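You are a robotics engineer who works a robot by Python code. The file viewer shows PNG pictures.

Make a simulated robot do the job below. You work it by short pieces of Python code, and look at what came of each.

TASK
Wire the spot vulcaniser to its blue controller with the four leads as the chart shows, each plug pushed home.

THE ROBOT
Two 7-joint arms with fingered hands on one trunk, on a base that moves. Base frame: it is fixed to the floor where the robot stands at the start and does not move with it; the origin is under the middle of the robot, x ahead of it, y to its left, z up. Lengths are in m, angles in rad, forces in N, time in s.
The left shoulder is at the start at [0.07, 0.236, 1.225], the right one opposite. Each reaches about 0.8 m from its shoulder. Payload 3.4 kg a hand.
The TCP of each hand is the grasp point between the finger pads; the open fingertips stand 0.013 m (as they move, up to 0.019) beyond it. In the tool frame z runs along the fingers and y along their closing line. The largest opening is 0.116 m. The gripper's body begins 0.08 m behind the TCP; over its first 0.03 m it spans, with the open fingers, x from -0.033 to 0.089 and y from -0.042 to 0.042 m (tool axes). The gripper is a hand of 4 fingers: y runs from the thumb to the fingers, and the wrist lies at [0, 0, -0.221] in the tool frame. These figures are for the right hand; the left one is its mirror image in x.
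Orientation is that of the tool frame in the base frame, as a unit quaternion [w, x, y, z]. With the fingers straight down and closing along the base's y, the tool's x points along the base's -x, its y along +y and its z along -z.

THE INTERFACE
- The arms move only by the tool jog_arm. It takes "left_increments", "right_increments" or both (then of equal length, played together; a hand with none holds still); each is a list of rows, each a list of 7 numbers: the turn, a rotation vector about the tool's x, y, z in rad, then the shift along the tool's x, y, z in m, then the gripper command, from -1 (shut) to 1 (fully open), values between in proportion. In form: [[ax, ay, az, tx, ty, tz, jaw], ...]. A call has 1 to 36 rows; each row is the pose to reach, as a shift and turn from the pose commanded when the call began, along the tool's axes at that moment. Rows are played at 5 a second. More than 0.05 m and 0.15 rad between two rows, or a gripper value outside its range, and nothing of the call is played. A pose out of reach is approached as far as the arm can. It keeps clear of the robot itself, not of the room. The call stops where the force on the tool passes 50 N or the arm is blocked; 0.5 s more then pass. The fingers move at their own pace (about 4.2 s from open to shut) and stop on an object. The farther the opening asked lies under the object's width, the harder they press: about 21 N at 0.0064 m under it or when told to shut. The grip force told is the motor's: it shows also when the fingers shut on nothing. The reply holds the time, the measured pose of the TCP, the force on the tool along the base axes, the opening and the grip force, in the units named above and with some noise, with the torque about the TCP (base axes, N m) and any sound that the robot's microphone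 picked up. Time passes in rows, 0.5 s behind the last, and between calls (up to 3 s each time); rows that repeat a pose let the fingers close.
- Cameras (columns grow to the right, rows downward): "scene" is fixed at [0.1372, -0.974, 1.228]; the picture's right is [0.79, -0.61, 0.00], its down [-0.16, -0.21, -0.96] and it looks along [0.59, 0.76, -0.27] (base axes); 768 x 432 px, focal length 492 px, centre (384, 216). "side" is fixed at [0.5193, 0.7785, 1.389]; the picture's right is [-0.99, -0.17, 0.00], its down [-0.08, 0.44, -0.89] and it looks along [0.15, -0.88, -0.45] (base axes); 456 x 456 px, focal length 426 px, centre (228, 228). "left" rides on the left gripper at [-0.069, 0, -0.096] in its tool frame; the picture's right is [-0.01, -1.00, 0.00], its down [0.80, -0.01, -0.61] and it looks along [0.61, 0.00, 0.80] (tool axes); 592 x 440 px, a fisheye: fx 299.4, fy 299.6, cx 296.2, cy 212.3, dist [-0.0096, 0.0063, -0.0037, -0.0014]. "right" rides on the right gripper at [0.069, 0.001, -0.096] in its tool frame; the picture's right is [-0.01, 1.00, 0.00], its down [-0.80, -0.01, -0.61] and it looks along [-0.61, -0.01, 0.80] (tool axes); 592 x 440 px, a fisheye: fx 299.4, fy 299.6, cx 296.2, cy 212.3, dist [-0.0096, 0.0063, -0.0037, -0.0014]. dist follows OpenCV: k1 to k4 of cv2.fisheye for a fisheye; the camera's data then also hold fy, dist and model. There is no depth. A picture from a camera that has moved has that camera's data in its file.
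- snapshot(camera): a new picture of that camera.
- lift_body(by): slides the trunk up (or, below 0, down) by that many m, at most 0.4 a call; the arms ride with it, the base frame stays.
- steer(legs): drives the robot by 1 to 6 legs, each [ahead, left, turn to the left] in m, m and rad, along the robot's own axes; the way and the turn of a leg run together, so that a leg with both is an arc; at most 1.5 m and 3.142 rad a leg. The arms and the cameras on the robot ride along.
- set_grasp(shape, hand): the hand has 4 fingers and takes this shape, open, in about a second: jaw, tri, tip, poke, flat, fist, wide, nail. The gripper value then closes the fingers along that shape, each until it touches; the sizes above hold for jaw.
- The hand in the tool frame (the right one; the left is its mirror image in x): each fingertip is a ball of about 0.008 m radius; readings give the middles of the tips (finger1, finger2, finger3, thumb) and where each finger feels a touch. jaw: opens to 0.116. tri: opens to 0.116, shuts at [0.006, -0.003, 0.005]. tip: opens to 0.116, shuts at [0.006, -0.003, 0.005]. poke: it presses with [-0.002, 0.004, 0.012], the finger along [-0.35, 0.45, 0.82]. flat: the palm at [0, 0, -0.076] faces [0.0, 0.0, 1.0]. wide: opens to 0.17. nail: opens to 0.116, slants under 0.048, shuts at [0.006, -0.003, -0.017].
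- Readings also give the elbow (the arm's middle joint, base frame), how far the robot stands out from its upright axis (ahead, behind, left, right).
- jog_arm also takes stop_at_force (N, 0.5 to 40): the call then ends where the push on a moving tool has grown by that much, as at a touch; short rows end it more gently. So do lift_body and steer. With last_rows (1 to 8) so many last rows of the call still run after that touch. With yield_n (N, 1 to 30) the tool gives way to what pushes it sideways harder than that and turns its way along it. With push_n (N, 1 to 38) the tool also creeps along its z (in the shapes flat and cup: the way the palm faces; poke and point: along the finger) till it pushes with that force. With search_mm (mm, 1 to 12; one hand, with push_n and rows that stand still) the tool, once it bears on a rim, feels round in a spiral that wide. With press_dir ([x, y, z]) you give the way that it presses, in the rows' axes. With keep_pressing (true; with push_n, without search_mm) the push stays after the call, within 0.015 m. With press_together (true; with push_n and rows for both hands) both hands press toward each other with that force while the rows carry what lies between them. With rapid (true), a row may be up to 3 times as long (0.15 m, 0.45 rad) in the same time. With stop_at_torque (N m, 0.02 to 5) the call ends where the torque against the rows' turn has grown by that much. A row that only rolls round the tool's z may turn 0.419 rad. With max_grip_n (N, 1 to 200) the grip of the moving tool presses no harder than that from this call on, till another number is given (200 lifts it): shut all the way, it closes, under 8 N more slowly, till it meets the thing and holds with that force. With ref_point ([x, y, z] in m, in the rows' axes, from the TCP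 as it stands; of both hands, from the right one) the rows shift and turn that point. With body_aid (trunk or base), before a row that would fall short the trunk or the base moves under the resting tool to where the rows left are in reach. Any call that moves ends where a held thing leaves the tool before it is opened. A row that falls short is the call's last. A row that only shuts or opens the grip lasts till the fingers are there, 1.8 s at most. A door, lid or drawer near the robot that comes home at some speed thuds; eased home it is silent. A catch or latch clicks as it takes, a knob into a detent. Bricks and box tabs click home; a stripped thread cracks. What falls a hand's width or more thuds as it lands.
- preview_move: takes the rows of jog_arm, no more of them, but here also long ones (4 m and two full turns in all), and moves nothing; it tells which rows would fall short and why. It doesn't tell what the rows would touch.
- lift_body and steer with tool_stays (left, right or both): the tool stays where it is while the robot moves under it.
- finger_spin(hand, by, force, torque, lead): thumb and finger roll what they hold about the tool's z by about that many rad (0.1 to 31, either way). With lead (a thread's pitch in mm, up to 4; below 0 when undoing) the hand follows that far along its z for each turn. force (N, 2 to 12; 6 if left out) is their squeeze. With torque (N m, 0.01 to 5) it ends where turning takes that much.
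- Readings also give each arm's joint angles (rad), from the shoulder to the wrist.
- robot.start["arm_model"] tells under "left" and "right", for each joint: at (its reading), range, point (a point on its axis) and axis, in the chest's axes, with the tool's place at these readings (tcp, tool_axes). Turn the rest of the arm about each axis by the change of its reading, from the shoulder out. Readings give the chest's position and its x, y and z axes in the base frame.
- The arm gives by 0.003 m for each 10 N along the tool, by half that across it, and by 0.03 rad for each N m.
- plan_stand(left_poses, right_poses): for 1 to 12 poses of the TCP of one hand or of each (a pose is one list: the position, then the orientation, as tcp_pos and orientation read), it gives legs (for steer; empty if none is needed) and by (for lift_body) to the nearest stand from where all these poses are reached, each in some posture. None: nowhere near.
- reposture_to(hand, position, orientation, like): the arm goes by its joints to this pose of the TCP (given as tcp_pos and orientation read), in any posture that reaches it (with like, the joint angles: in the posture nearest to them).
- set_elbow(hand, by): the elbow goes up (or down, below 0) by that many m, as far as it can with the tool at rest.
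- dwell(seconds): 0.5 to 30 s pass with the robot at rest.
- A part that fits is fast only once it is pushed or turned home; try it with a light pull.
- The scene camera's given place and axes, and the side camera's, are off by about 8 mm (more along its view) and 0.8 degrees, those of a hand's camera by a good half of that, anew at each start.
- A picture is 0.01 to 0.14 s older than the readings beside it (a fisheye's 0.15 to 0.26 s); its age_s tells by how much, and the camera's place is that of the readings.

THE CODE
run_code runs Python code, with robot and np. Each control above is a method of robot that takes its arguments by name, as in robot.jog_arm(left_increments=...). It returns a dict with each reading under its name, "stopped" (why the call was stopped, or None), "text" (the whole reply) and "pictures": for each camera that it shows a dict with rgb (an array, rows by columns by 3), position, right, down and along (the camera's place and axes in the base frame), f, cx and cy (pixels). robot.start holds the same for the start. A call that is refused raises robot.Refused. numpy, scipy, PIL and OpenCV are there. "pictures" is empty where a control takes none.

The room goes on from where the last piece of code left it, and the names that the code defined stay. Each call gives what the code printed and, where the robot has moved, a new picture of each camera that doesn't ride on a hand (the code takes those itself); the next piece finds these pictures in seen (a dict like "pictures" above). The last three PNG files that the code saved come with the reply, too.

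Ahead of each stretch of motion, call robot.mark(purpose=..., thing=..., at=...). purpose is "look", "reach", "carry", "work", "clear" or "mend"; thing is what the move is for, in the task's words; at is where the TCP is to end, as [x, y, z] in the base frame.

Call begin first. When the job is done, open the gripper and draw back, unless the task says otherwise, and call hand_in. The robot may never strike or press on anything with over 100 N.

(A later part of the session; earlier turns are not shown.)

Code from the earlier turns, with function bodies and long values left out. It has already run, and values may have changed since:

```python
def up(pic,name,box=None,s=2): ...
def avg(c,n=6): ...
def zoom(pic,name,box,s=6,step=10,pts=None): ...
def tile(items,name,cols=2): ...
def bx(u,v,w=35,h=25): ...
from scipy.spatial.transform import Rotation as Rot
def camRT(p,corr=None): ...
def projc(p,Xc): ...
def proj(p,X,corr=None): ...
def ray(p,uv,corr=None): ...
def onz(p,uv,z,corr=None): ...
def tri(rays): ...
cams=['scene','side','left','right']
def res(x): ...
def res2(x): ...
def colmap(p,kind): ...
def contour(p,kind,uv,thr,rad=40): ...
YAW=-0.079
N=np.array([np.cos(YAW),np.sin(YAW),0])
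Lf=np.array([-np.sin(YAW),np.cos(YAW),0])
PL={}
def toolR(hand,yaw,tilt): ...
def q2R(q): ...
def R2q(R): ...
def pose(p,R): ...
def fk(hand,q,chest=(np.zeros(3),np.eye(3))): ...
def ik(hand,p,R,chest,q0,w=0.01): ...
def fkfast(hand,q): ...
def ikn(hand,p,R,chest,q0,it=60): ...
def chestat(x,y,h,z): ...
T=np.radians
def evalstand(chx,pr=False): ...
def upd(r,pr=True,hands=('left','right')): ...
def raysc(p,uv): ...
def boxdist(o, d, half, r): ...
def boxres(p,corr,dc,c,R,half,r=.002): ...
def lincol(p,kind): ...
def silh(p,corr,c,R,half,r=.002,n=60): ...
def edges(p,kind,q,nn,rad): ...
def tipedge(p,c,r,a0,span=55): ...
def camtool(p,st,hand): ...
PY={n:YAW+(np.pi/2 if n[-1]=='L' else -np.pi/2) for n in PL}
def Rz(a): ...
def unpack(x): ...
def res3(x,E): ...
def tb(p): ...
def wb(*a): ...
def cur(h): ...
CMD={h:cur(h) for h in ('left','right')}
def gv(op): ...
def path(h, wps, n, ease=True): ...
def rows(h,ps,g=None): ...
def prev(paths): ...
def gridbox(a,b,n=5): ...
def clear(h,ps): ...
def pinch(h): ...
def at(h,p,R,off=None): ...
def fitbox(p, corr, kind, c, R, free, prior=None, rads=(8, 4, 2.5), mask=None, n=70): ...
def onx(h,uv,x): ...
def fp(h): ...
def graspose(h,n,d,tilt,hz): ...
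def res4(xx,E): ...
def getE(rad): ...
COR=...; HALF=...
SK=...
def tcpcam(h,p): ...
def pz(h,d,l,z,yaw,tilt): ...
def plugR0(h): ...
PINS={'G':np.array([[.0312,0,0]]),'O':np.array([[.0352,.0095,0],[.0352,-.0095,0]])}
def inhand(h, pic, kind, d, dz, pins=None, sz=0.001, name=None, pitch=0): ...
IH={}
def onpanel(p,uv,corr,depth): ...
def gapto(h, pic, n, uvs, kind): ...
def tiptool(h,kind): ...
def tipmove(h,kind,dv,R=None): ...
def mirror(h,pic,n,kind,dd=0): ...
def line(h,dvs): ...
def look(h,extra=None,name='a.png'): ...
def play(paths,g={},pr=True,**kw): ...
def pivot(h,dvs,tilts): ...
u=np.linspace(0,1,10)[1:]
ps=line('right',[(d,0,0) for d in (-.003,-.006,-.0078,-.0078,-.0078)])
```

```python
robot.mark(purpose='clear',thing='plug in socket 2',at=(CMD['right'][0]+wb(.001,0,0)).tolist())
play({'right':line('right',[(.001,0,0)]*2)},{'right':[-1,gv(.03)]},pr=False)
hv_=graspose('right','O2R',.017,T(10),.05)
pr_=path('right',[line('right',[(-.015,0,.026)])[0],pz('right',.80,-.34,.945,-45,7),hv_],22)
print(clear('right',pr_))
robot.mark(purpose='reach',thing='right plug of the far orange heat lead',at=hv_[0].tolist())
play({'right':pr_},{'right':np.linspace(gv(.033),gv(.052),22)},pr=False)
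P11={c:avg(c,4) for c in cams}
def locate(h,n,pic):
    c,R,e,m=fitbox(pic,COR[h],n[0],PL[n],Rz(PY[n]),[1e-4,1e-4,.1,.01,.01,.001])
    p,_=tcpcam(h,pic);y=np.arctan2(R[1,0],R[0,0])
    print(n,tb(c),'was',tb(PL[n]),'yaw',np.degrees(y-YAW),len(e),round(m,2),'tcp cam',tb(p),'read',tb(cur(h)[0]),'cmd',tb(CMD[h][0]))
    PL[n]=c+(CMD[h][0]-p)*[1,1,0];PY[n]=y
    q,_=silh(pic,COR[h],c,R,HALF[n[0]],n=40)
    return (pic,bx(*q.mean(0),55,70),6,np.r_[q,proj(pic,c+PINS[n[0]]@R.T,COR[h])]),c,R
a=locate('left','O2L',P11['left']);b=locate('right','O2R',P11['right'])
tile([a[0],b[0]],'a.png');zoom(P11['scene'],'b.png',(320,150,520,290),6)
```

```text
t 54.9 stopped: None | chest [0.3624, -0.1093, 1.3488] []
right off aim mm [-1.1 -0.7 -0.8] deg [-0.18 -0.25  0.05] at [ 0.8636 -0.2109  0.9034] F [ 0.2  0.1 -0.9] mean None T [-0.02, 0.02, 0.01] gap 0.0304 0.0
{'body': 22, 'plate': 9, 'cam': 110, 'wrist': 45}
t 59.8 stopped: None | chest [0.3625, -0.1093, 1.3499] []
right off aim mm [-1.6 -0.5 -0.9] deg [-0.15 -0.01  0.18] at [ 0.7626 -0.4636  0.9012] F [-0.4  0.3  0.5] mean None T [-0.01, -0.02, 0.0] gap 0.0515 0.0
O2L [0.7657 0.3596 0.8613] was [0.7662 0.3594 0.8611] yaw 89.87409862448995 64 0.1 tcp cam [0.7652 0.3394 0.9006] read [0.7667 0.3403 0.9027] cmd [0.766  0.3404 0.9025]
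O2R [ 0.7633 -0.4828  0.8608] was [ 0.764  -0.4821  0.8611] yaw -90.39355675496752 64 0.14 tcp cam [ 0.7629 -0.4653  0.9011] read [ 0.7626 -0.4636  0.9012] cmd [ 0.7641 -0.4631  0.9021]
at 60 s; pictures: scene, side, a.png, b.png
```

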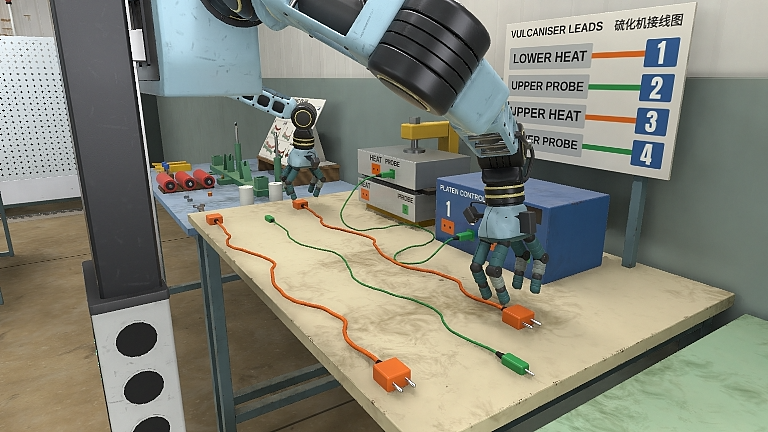

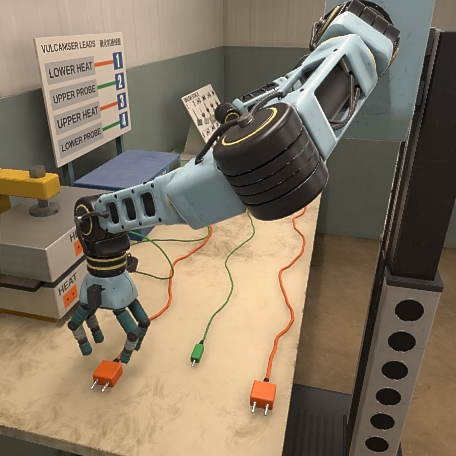

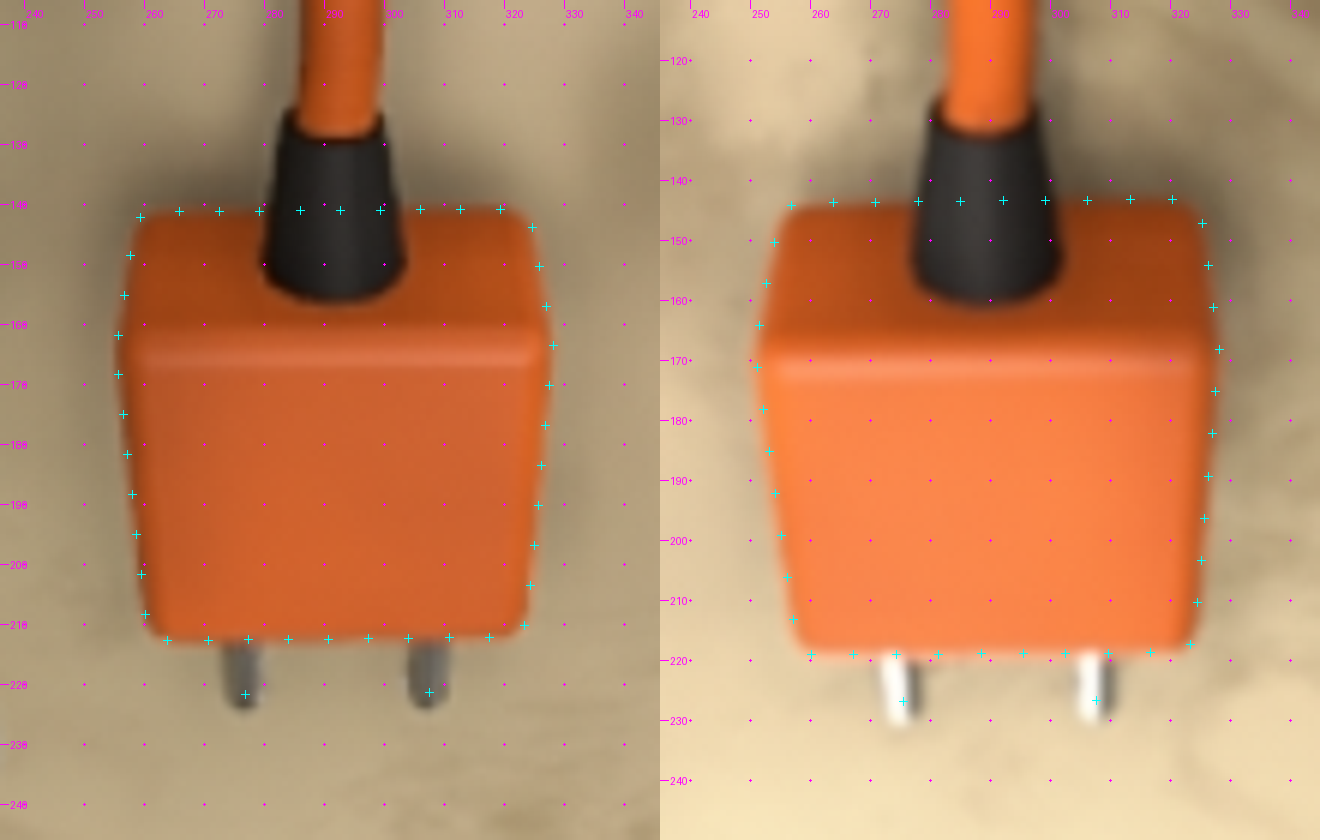

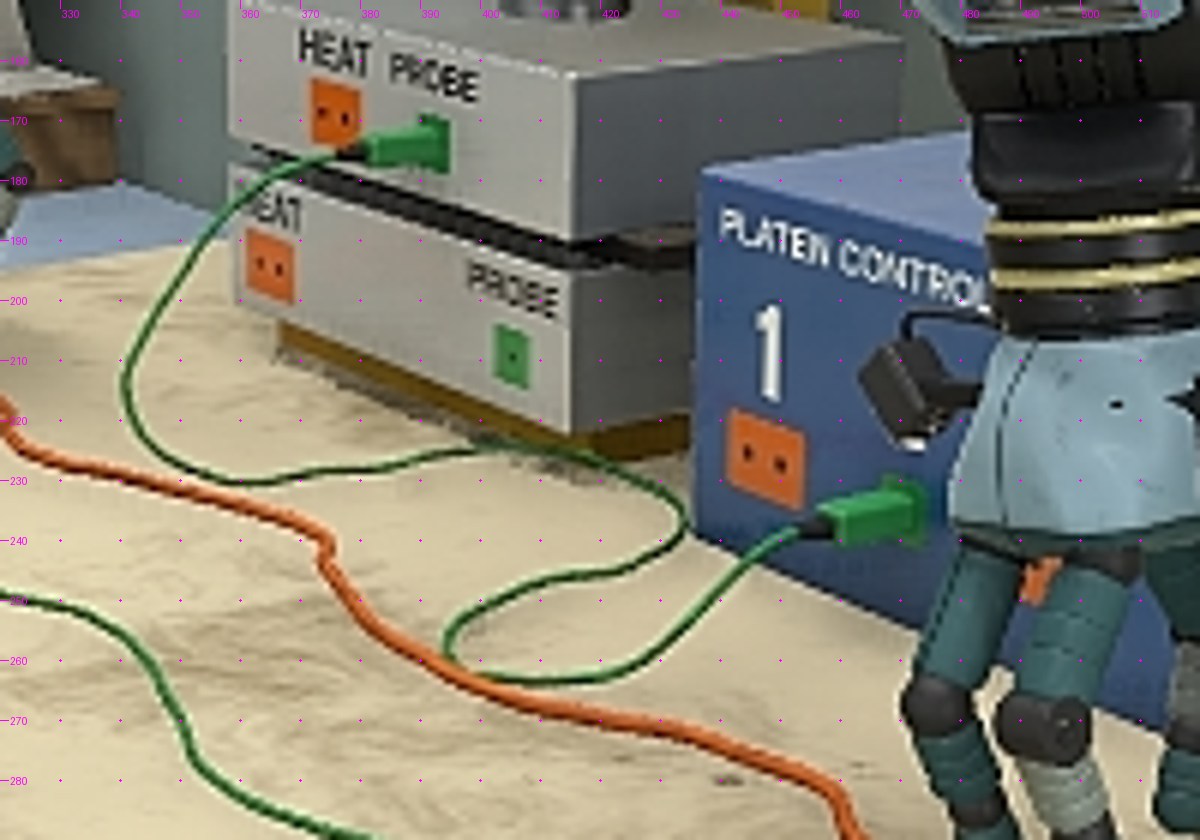

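```python
gl=graspose('left','O2L',.0165,T(9.5),.0148);gr=graspose('right','O2R',.0165,T(9.5),.0148)
robot.mark(purpose='reach',thing='the plugs of the far orange heat lead',at=gl[0].tolist())
g=list(np.linspace(gv(.052),gv(.044),7))+[-1,-1]
play({'left':path('left',[gl],7)+[gl]*2,'right':path('right',[gr],7)+[gr]*2},{'left':g,'right':g})
P12={c:avg(c,3) for c in cams}
def both(Q,name='a.png'):
    it=[(Q['left'],(170,100,420,320),3),(Q['right'],(160,110,410,330),3)]
    for h,k in (('left','side'),('right','scene')): it.append((Q[k],bx(*proj(Q[k],cur(h)[0],COR[k])[0],46,41),8))
    tile(it,name)
both(P12)
```

```text
t 64.1 stopped: None | chest [0.3599, -0.1094, 1.3488] []
left off aim mm [-1.3 -0.7  2.1] deg [-0.42  0.39 -0.2 ] at [0.7651 0.3413 0.8692] F [-2.2  1.2  6.4] mean [-2.1  0.1  6. ] T [-0.11, 0.1, -0.01] gap 0.0068 21.0
   tips [[-0.0191, 0.0103, 0.0065], [0.0186, 0.0228, 0.0042], [0.0189, -0.0225, 0.0042], [-0.0189, -0.0085, 0.0069]] 
   touch [[-0.0133, 0.0052, 0.0055], [0.0177, 0.0179, 0.0039], [0.019, -0.0182, 0.0036], [-0.0232, -0.0088, 0.0143]] 
   q [0.511, 1.143, -1.072, 1.581, 0.995, -1.171, 0.492]
right off aim mm [-1.1 -1.2  2.1] deg [-0.15 -0.3   0.39] at [ 0.7635 -0.4632  0.8692] F [-2.1  0.   3. ] mean [-1.5  0.5  2.7] T [0.11, 0.08, -0.01] gap 0.0101 21.4
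   tips [[0.0188, 0.0088, 0.0053], [-0.0189, 0.0227, 0.0036], [-0.0189, -0.0231, 0.0033], [0.0187, -0.0087, 0.0043]] 
   touch [[0.0136, 0.0036, 0.0053], [-0.0197, 0.0179, 0.0035], [-0.019, -0.018, 0.0045], [0.0211, -0.008, 0.0108]] 
   q [0.494, 1.094, -1.065, 1.66, 0.909, -1.232, 0.616]
at 64 s; pictures: scene, side, a.png
```

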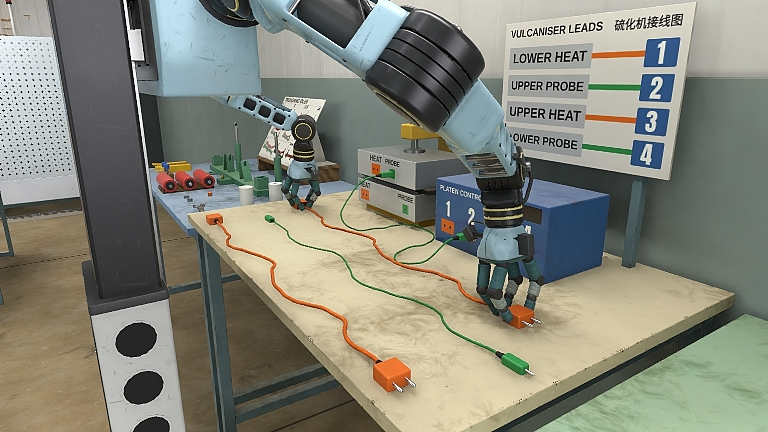

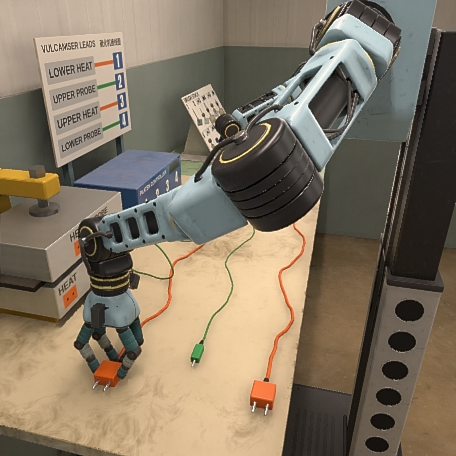

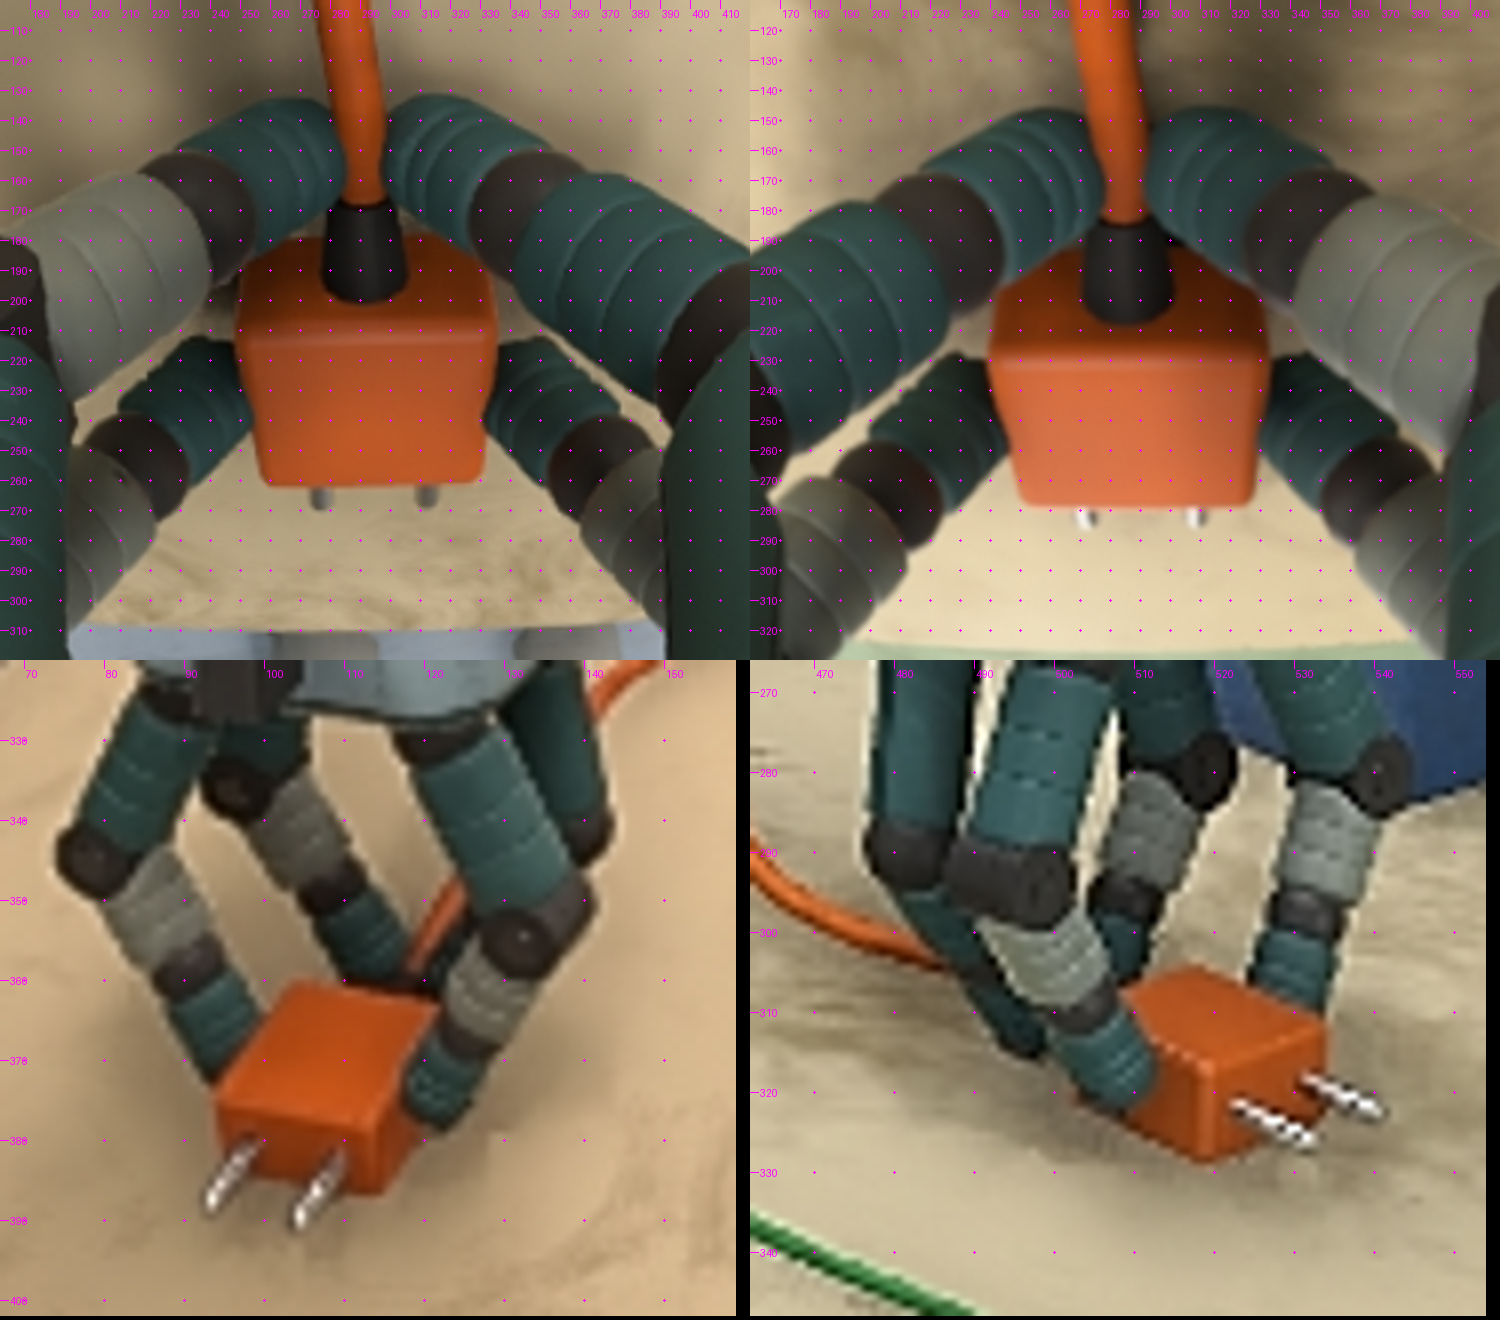

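```python
pl_=path('left',[pz('left',.766,.36,.89,90,9.5),pz('left',.765,.32,.92,55,9.5),pz('left',.79,.25,.915,12,9.5),pz('left',.845,.230,.906,0,9.5)],26)
pr_=path('right',[pz('right',.765,-.48,.893,-90,9.5),pz('right',.76,-.38,.935,-55,9.5),pz('right',.785,-.17,.93,-10,9.5),pz('right',.845,-.135,.903,0,9.5)],26)
print(clear('left',pl_),clear('right',pr_))
robot.mark(purpose='carry',thing='the orange lead, to lower heat and socket 1',at=pl_[-1][0].tolist())
play({'left':pl_,'right':pr_})
P13={c:avg(c,4) for c in cams}
tile([(P13['left'],(240,170,345,330),7),(P13['right'],(235,185,340,345),7)],'a.png')
```

```text
{'body': 66, 'plate': 50, 'cam': 130, 'wrist': 74} {'body': 66, 'plate': 50, 'cam': 130, 'wrist': 80}
t 69.9 stopped: None | chest [0.3616, -0.1079, 1.3488] []
left off aim mm [ 0.5 -0.6 -2. ] deg [-0.32  0.42 -0.1 ] at [0.826  0.2294 0.9058] F [ 0.4  0.6 -1.1] mean None T [-0.01, -0.02, 0.01] gap 0.0073 13.9
   tips [[-0.0191, 0.0103, 0.0065], [0.0186, 0.0228, 0.0042], [0.0189, -0.0225, 0.0042], [-0.0189, -0.0085, 0.0069]] 
   touch [[-0.0129, 0.0051, 0.0059], [0.0185, 0.0183, 0.0037], [0.019, -0.0185, 0.0038], [-0.0141, -0.0031, 0.0057]] 
   q [0.658, 1.045, -1.131, 1.709, 0.986, -1.134, -0.895]
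right off aim mm [-0.9 -0.9  0.5] deg [ 0.15 -0.36  0.17] at [ 0.8245 -0.1359  0.9053] F [ 0.1 -0.3 -0.8] mean None T [0.0, 0.01, 0.03] gap 0.0102 21.5
   tips [[0.0188, 0.0088, 0.0053], [-0.0189, 0.0227, 0.0036], [-0.0189, -0.0231, 0.0033], [0.0193, -0.0092, 0.0046]] 
   touch [[0.0146, 0.0038, 0.0046], [-0.0187, 0.0174, 0.0038], [-0.0186, -0.0175, 0.0037], [0.0137, -0.0045, 0.0054]] 
   q [0.827, 0.403, -1.36, 1.564, 0.733, -1.384, -0.424]
at 70 s; pictures: scene, side, a.png
```

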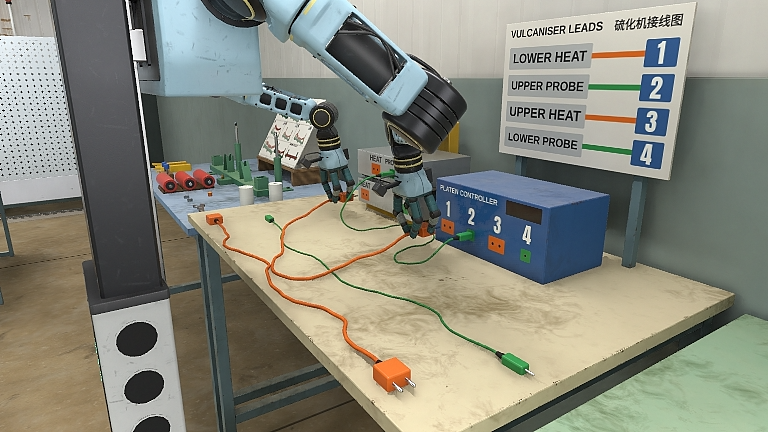

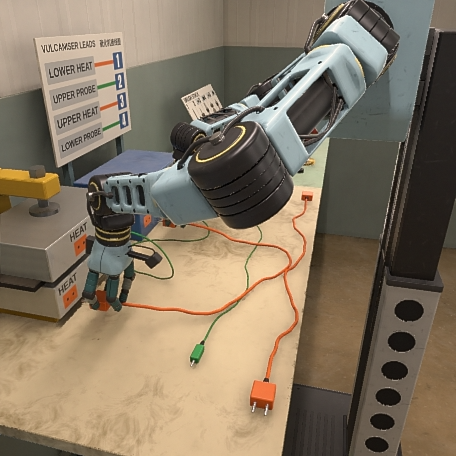

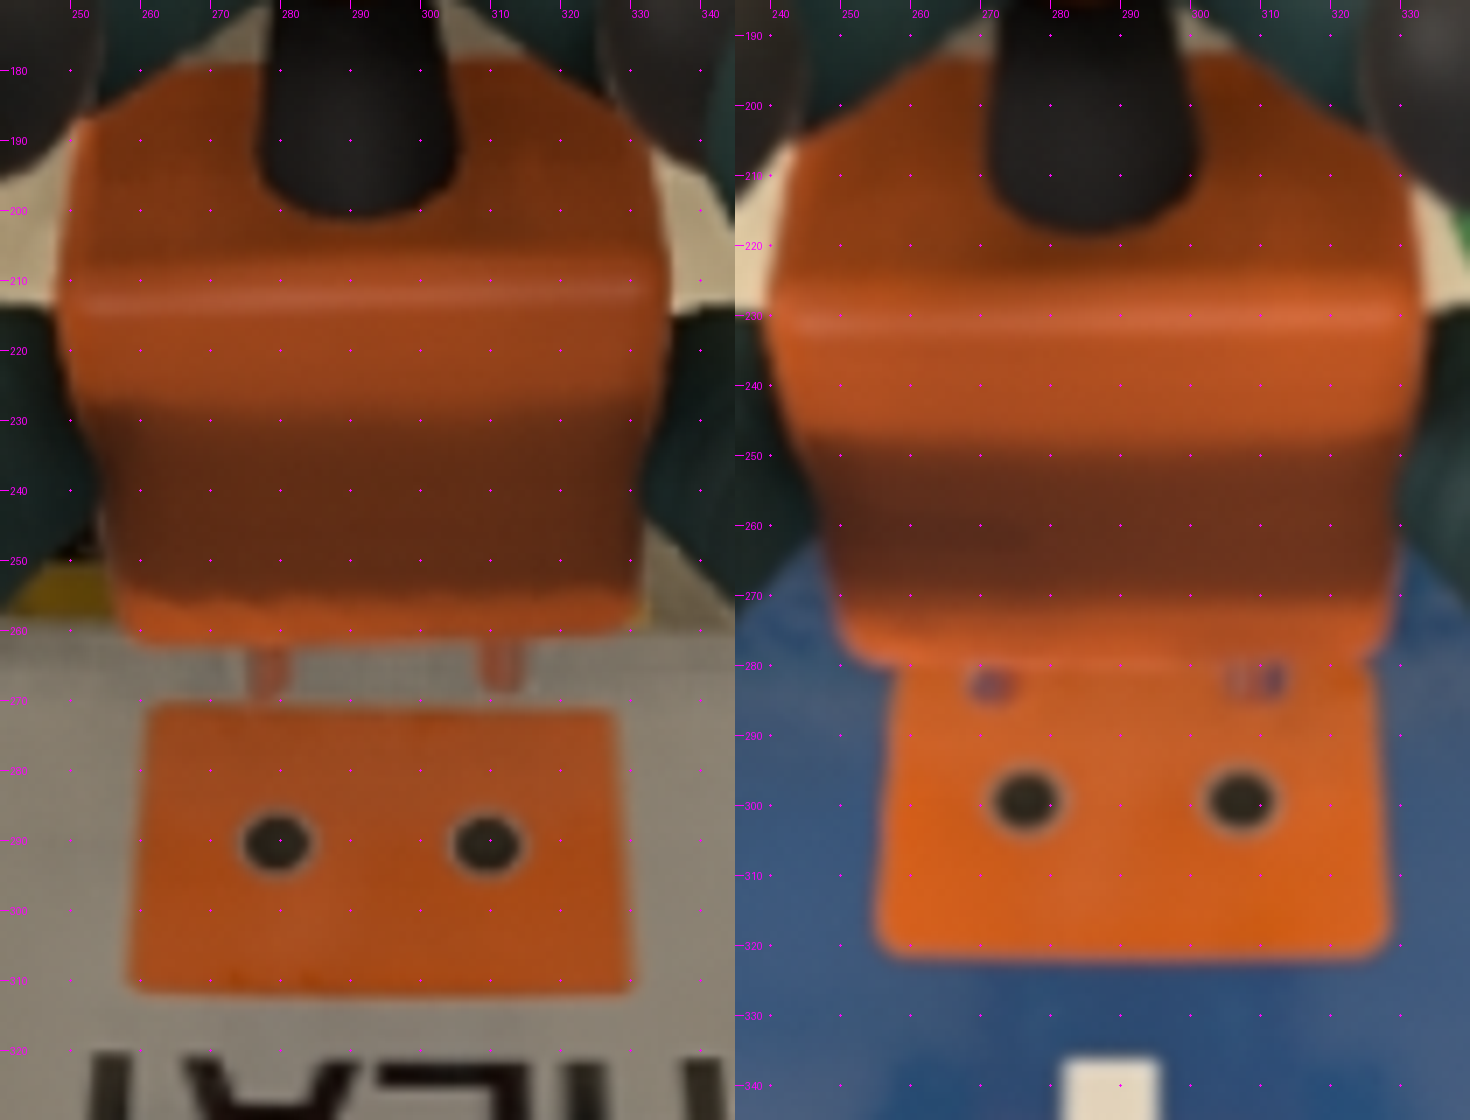

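```python
for n in SK: SK[n]=SK[n]-N*.001
IH['left']=inhand('left',P13['left'],'O',.0165,.011,[(278.3,266.6),(311.5,265.8)][::-1],pitch=T(-9))
IH['right']=inhand('right',P12['right'],'O',.0165,.011,[(271.7,282.3),(308.3,282.0)][::-1],pitch=T(-8))
gL=gapto('left',P13['left'],'LH',[(309.5,290.6),(279.5,290.3)],'O');gR=gapto('right',P13['right'],'1',[(307.3,299.2),(276.6,299.2)],'O')
tile([(P13['left'],(240,150,345,290),7,IH['left'][2]),(P13['right'],(235,165,340,305),7,IH['right'][2])],'a.png')
```

```text
left roll,pitchup,yaw [-0.3 -7.4  2.1] shift mm [-0.5 -0.1  1.9] c [0.0175 0.0002 0.009 ] n 77 med 0.24 pins [[312.3982 265.8782]
 [277.3856 266.8456]]
right roll,pitchup,yaw [ 0.1 -6.9 -0. ] shift mm [-0.5 -0.3  2.1] c [-0.0175 -0.0003  0.0088] n 70 med 0.26 pins [[308.3184 282.2013]
 [271.8483 282.2299]]
left tcp cam [0.8245 0.227  0.906 ] read [0.826  0.2294 0.9058] cmd [0.8254 0.23   0.9078]
  holes [[0.9098 0.2376 0.8988]
 [0.9098 0.2186 0.8987]] tips [[0.878  0.2376 0.9007]
 [0.8787 0.2186 0.901 ]] plug ypr [ 2.1  1.7 -1. ]
  gap mm [31.4  0.  -2.1]
right tcp cam [ 0.8237 -0.1351  0.9046] read [ 0.8245 -0.1359  0.9053] cmd [ 0.8254 -0.135   0.9048]
  holes [[ 0.9087 -0.1254  0.8953]
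 [ 0.9087 -0.1443  0.8953]] tips [[ 0.8776 -0.1257  0.9008]
 [ 0.8776 -0.1447  0.9007]] plug ypr [0.1 3.  0.3]
  gap mm [31.1  0.3 -5.5]
at 70 s; pictures: a.png
```

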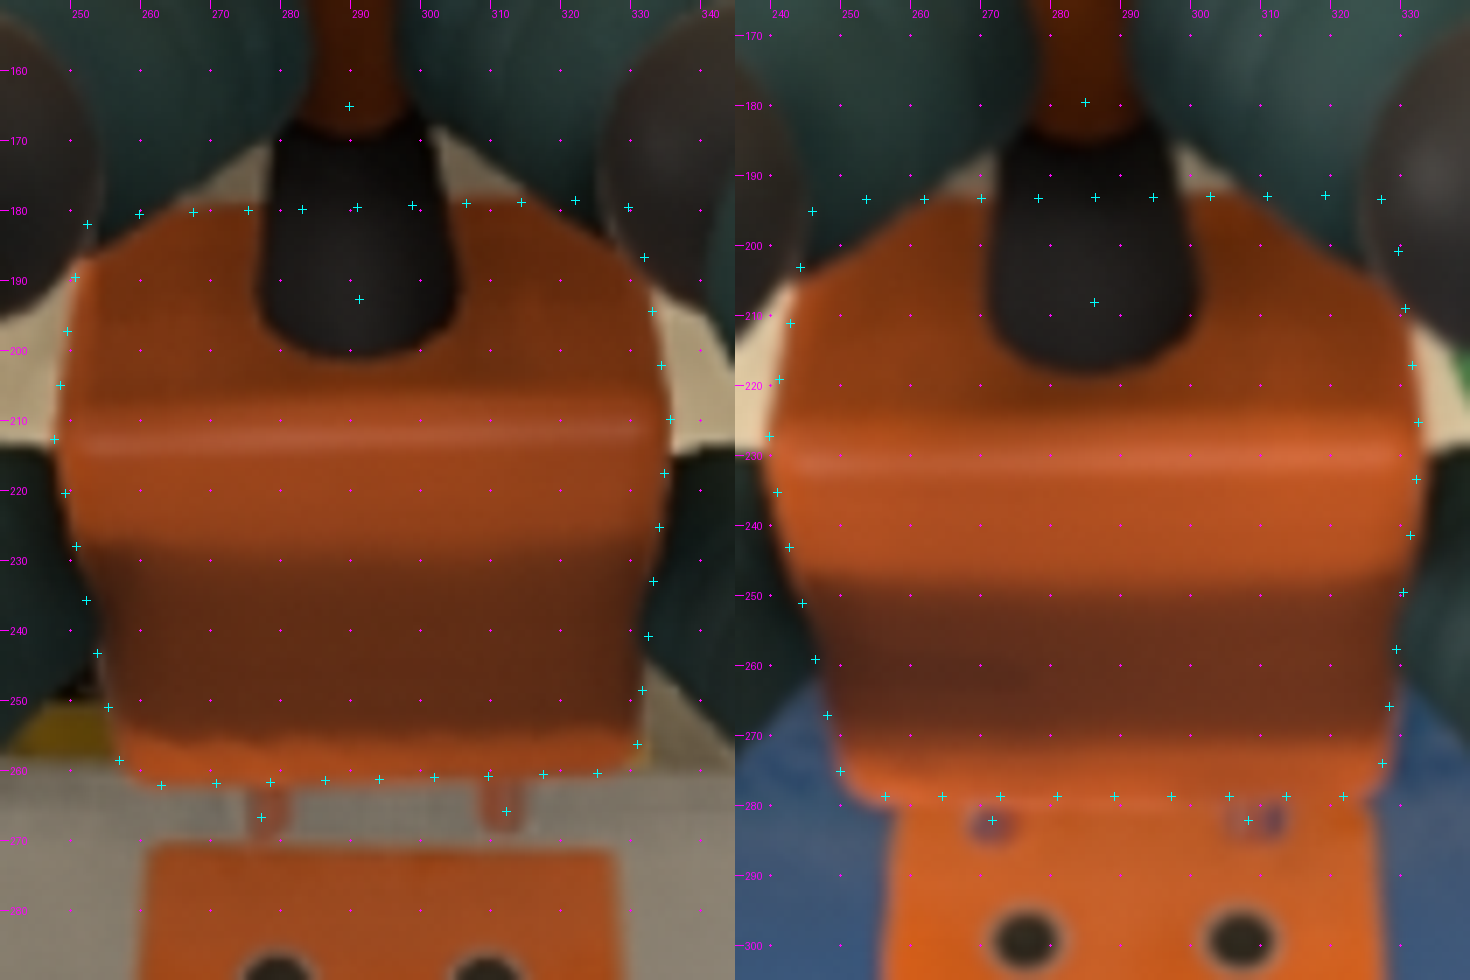

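```python
def turn(h,yaw,pitchup,roll): return Rot.from_rotvec(wb(T(roll),-T(pitchup),T(yaw))).as_matrix()@CMD[h][1]
tl=tipmove('left','O',gL-[.005,0,0],turn('left',-2.1,0,1.0));tr=tipmove('right','O',gR-[.005,0,0],turn('right',-.1,-2.3,-.3))
print(clear('left',[(tl[0]+N*.022,tl[1])]),clear('right',[(tr[0]+N*.022,tr[1])]))
robot.mark(purpose='carry',thing='the orange lead, to lower heat and socket 1',at=tl[0].tolist())
play({'left':path('left',[tl],5),'right':path('right',[tr],5)},pr=False)
P14={c:avg(c,4) for c in cams}
tile([(P14['left'],(255,230,335,305),9),(P14['right'],(250,245,330,320),9)],'a.png')
```

```text
{'body': 16, 'plate': 1, 'cam': 105, 'wrist': 26} {'body': 14, 'plate': 1, 'cam': 102, 'wrist': 35}
t 71.7 stopped: None | chest [0.3618, -0.1079, 1.3492] []
left off aim mm [0.1 0.2 0. ] deg [-0.23  0.23  0.13] at [0.8519 0.2322 0.9057] F [ 0.3  0.8 -0.9] mean None T [0.0, 0.01, 0.03] gap 0.0073 14.5
right off aim mm [-1.5 -0.8  0.5] deg [ 0.12 -0.27  0.36] at [ 0.8502 -0.1353  0.902 ] F [-0.5 -0.  -0.1] mean None T [0.02, -0.02, -0.03] gap 0.0102 21.1
at 72 s; pictures: scene, side, a.png
```

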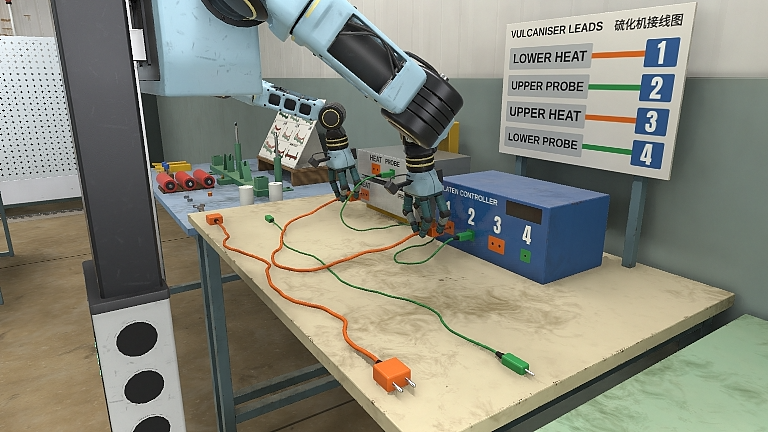

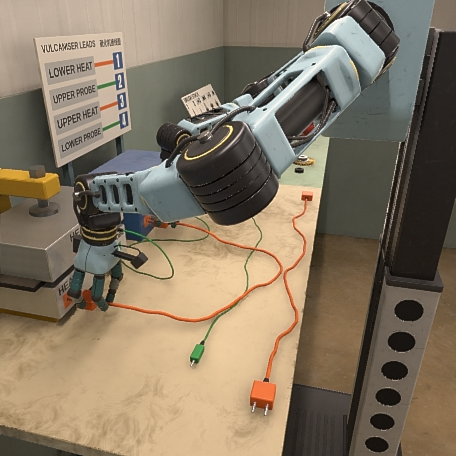

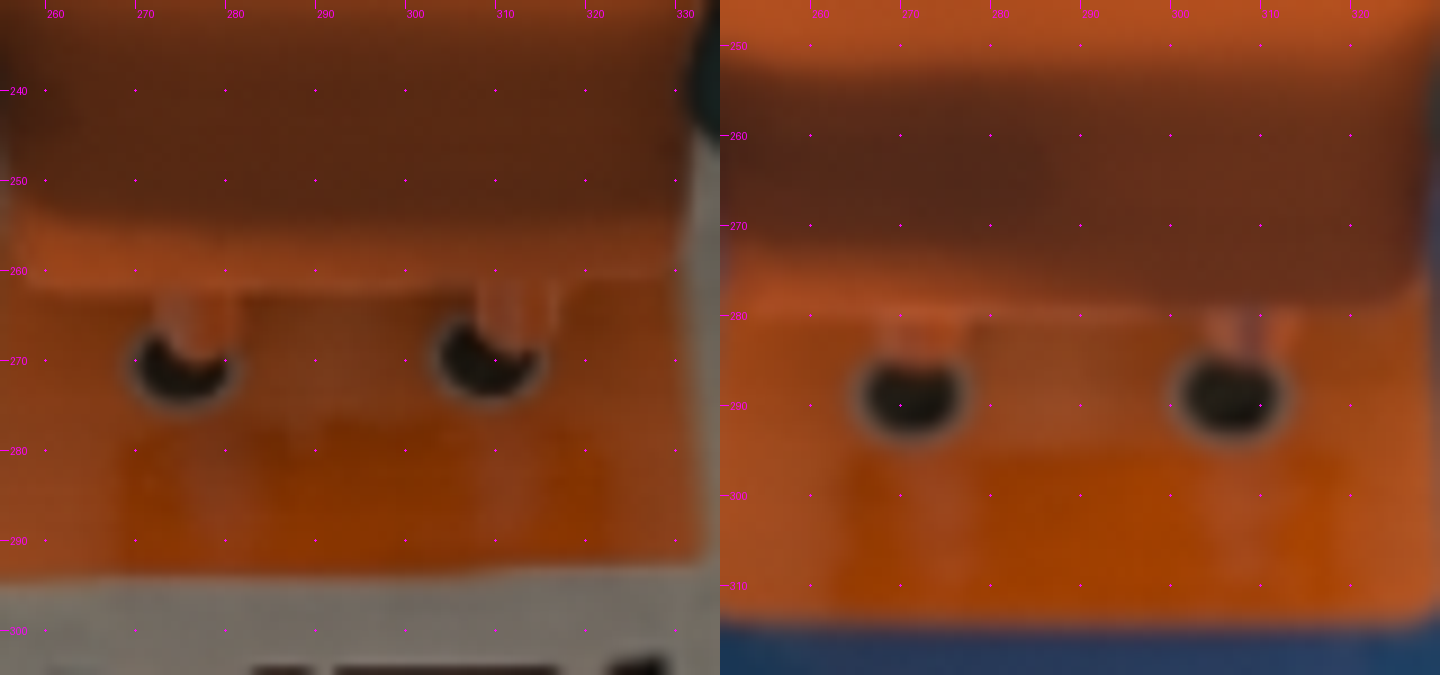

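```python
gL=gapto('left',P14['left'],'LH',[(309.3,269.7),(275.3,270.7)],'O');gR=gapto('right',P14['right'],'1',[(306.8,289.0),(271.1,289.1)],'O')
dl,dz=gL[1],gL[2]/2
ps=line('left',[(0,dl,dz)]+[(d,dl,dz) for d in np.linspace(.0015,.012,8)])
robot.mark(purpose='work',thing='orange plug into the lower heat socket',at=ps[-1][0].tolist())
play({'left':ps},stop_at_force=7)
Q=look('left')
```

```text
left tcp cam [0.8499 0.2314 0.9031] read [0.8519 0.2322 0.9057] cmd [0.8518 0.2319 0.9057]
  holes [[0.9098 0.2387 0.8968]
 [0.9098 0.2196 0.8968]] tips [[0.9038 0.2402 0.8982]
 [0.9038 0.2212 0.8981]] plug ypr [0.1 1.8 0.3]
  gap mm [ 6.  -1.6 -1.3]
right tcp cam [ 0.8509 -0.1359  0.901 ] read [ 0.8502 -0.1353  0.902 ] cmd [ 0.8517 -0.1346  0.9015]
  holes [[ 0.9087 -0.1272  0.8966]
 [ 0.9087 -0.1461  0.8967]] tips [[ 0.9045 -0.1264  0.8949]
 [ 0.9046 -0.1454  0.8949]] plug ypr [ 0.2  0.5 -0. ]
  gap mm [ 4.1 -0.7  1.7]
t 73.9 stopped: None | chest [0.3618, -0.1074, 1.3492] []
left off aim mm [-1.2  0.8 -1.4] deg [-0.35  0.34  0.12] at [0.8627 0.2311 0.9036] F [-5.5  0.8 -0.1] mean None T [-0.01, 0.02, 0.04] gap 0.0074 20.7
   tips [[-0.0191, 0.0103, 0.0065], [0.0186, 0.0228, 0.0042], [0.0189, -0.0225, 0.0042], [-0.0189, -0.0085, 0.0069]] 
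   touch [[-0.0142, 0.0049, 0.006], [0.0184, 0.0184, 0.0037], [0.0195, -0.0182, 0.0048], [-0.0138, -0.0025, 0.0064]] 
   q [0.749, 0.937, -1.168, 1.534, 1.011, -1.145, -1.002]
at 74 s; pictures: scene, side, a.png
```

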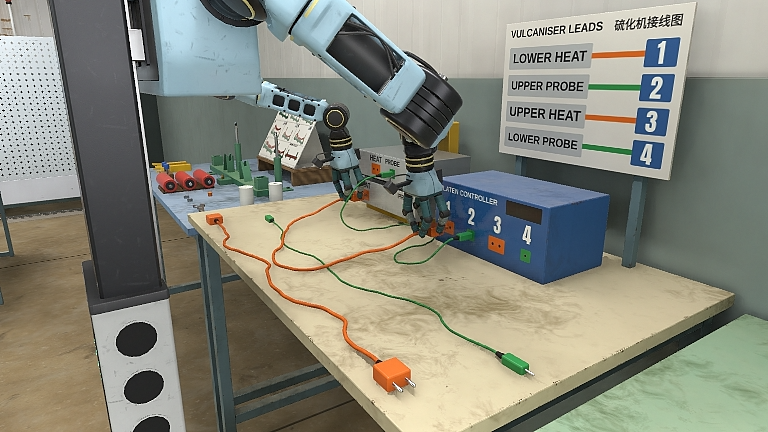

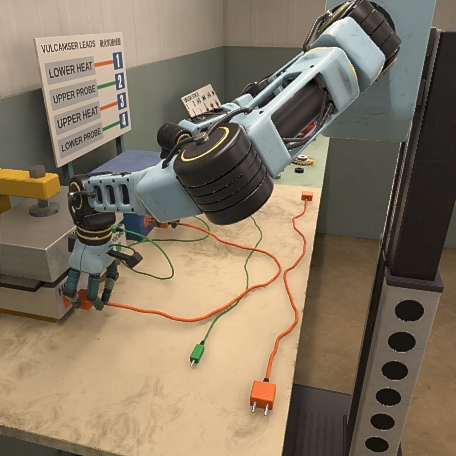

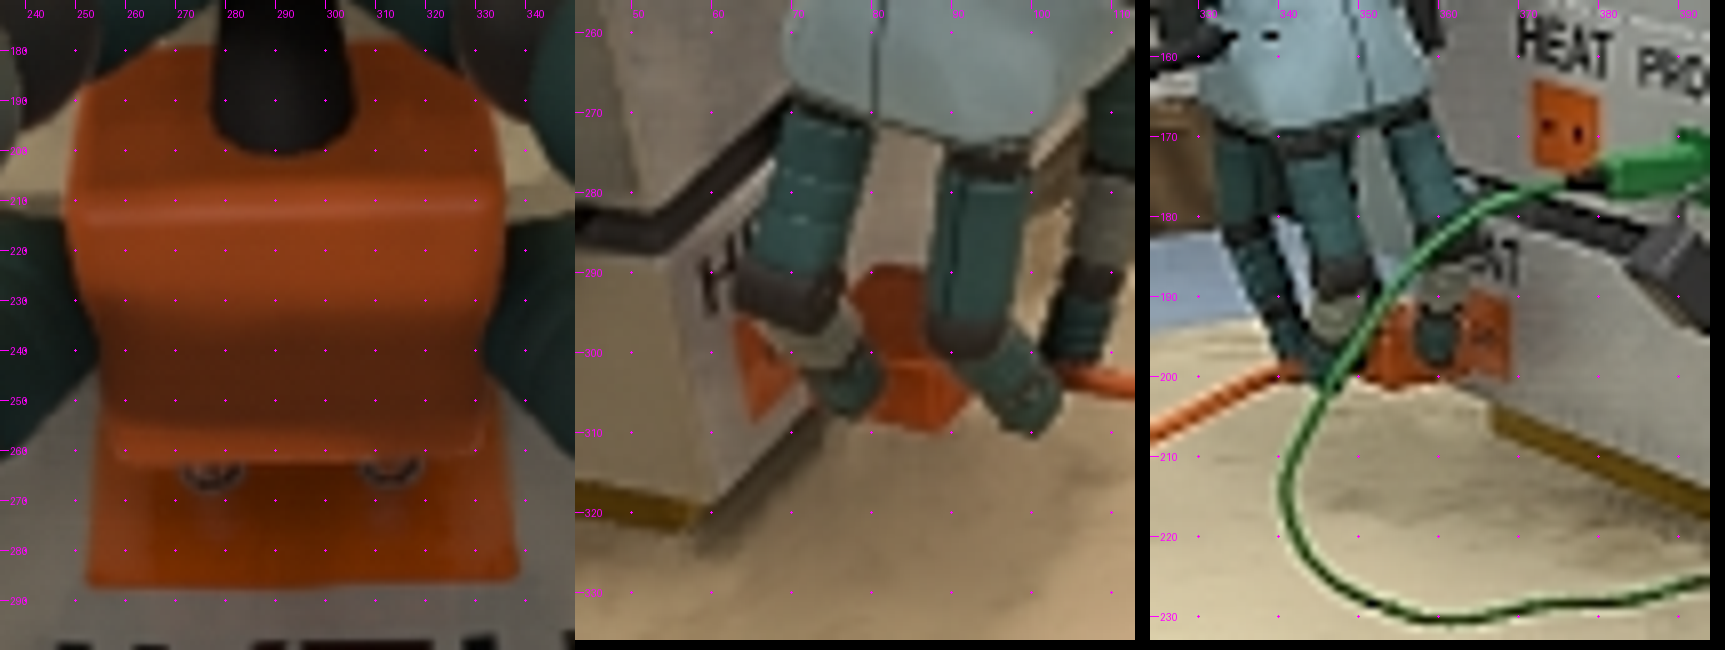

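```python
ps=line('left',[(.017*k,0,.0008*k) for k in np.linspace(0,1,13)[1:]])
robot.mark(purpose='work',thing='orange plug into the lower heat socket',at=ps[-1][0].tolist())
play({'left':ps+ps[-1:]},stop_at_force=24)
Q=look('left')
```

```text
t 76.7 stopped: None | chest [0.36, -0.1087, 1.3482] ['heard: snap']
left off aim mm [-5.2  1.2 -1. ] deg [-0.14  0.8   0.26] at [0.8757 0.2315 0.9048] F [-16.5   1.8   1.9] mean None T [-0.04, 0.06, 0.01] gap 0.0075 21.1
   tips [[-0.0191, 0.0103, 0.0065], [0.0186, 0.0228, 0.0042], [0.0189, -0.0225, 0.0042], [-0.0189, -0.0085, 0.0069]] 
   touch [[-0.0134, 0.0048, 0.0066], [0.0179, 0.0184, 0.0042], [0.0193, -0.0179, 0.0037], [-0.0138, -0.0035, 0.0062]] 
   q [0.778, 0.888, -1.162, 1.454, 1.026, -1.162, -1.047]
at 77 s; pictures: scene, side, a.png
```

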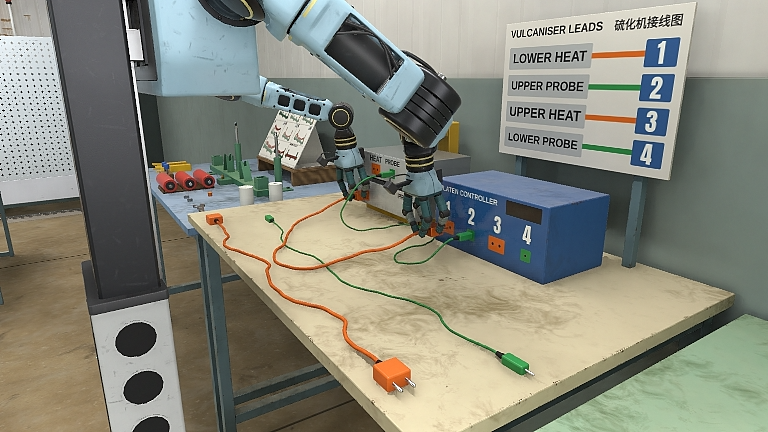

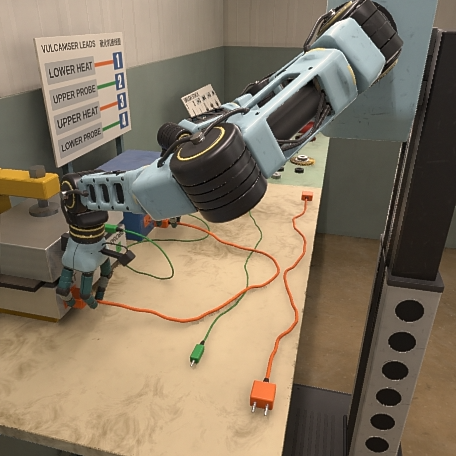

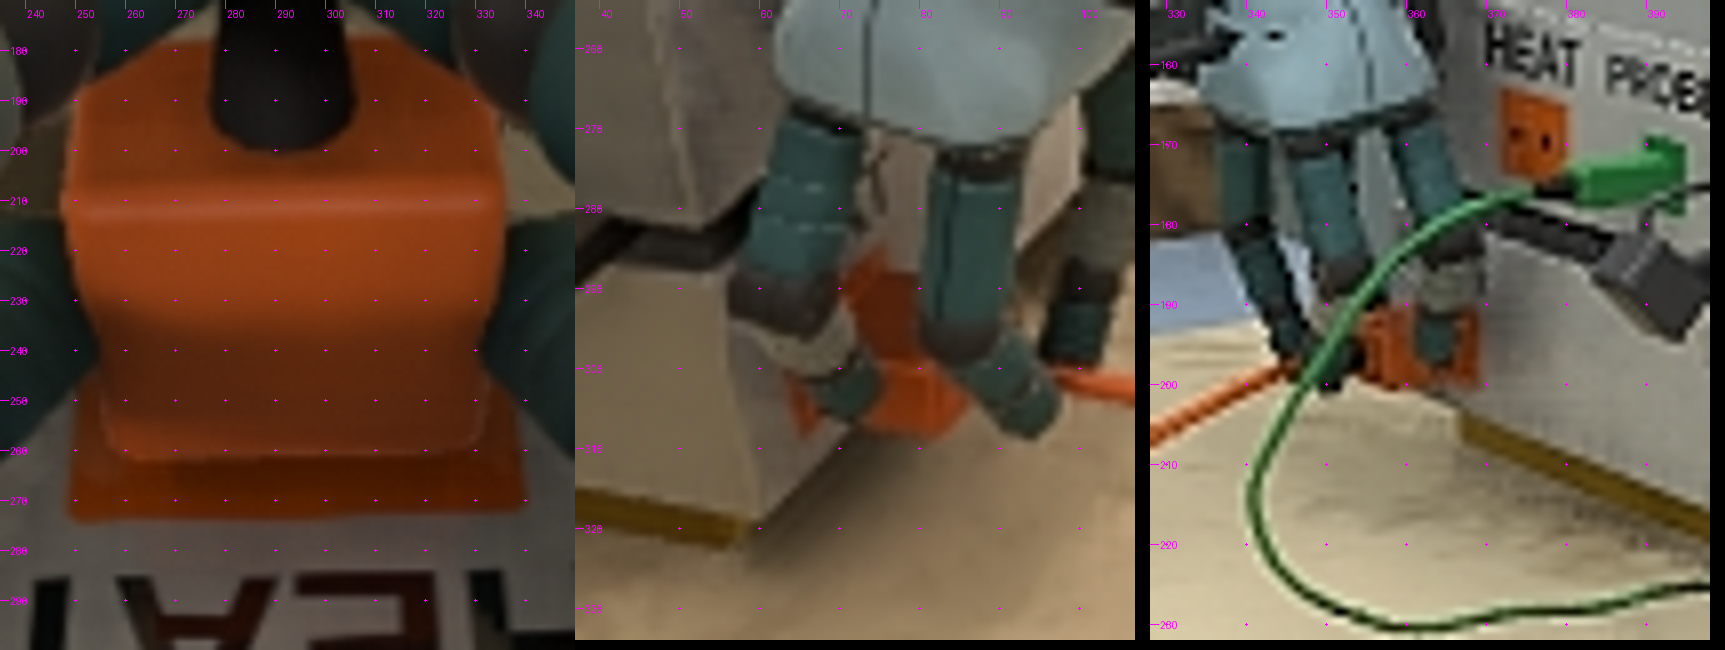

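```python
def pull(h,thing,back):
    ps=line(h,[(-d*back,0,0) for d in (.4,.75,1,1,1)])
    robot.mark(purpose='work',thing='light pull on the '+thing,at=ps[-1][0].tolist())
    d0=tb(cur(h)[0])[0];r=play({h:ps},pr=False)
    f=tb(r[h+'_force'])[0];m=d0-tb(cur(h)[0])[0];print('pull',f,'gave',m)
    return f>2.5 and m<.0025
ok=pull('left','lower heat plug',.009)
Q=look('left')
```

```text
t 77.8 stopped: None | chest [0.3644, -0.1089, 1.3499] []
left off aim mm [ 2.2  0.3 -0.9] deg [-0.35  0.11  0.12] at [0.874  0.2307 0.9049] F [ 2.3 -0.7  2.6] mean [0.5 1.2 2.2] T [0.02, 0.0, 0.0] gap 0.0076 20.5
pull 2.2641645369059016 gave 0.0016394554116599958
at 78 s; pictures: scene, side, a.png
```

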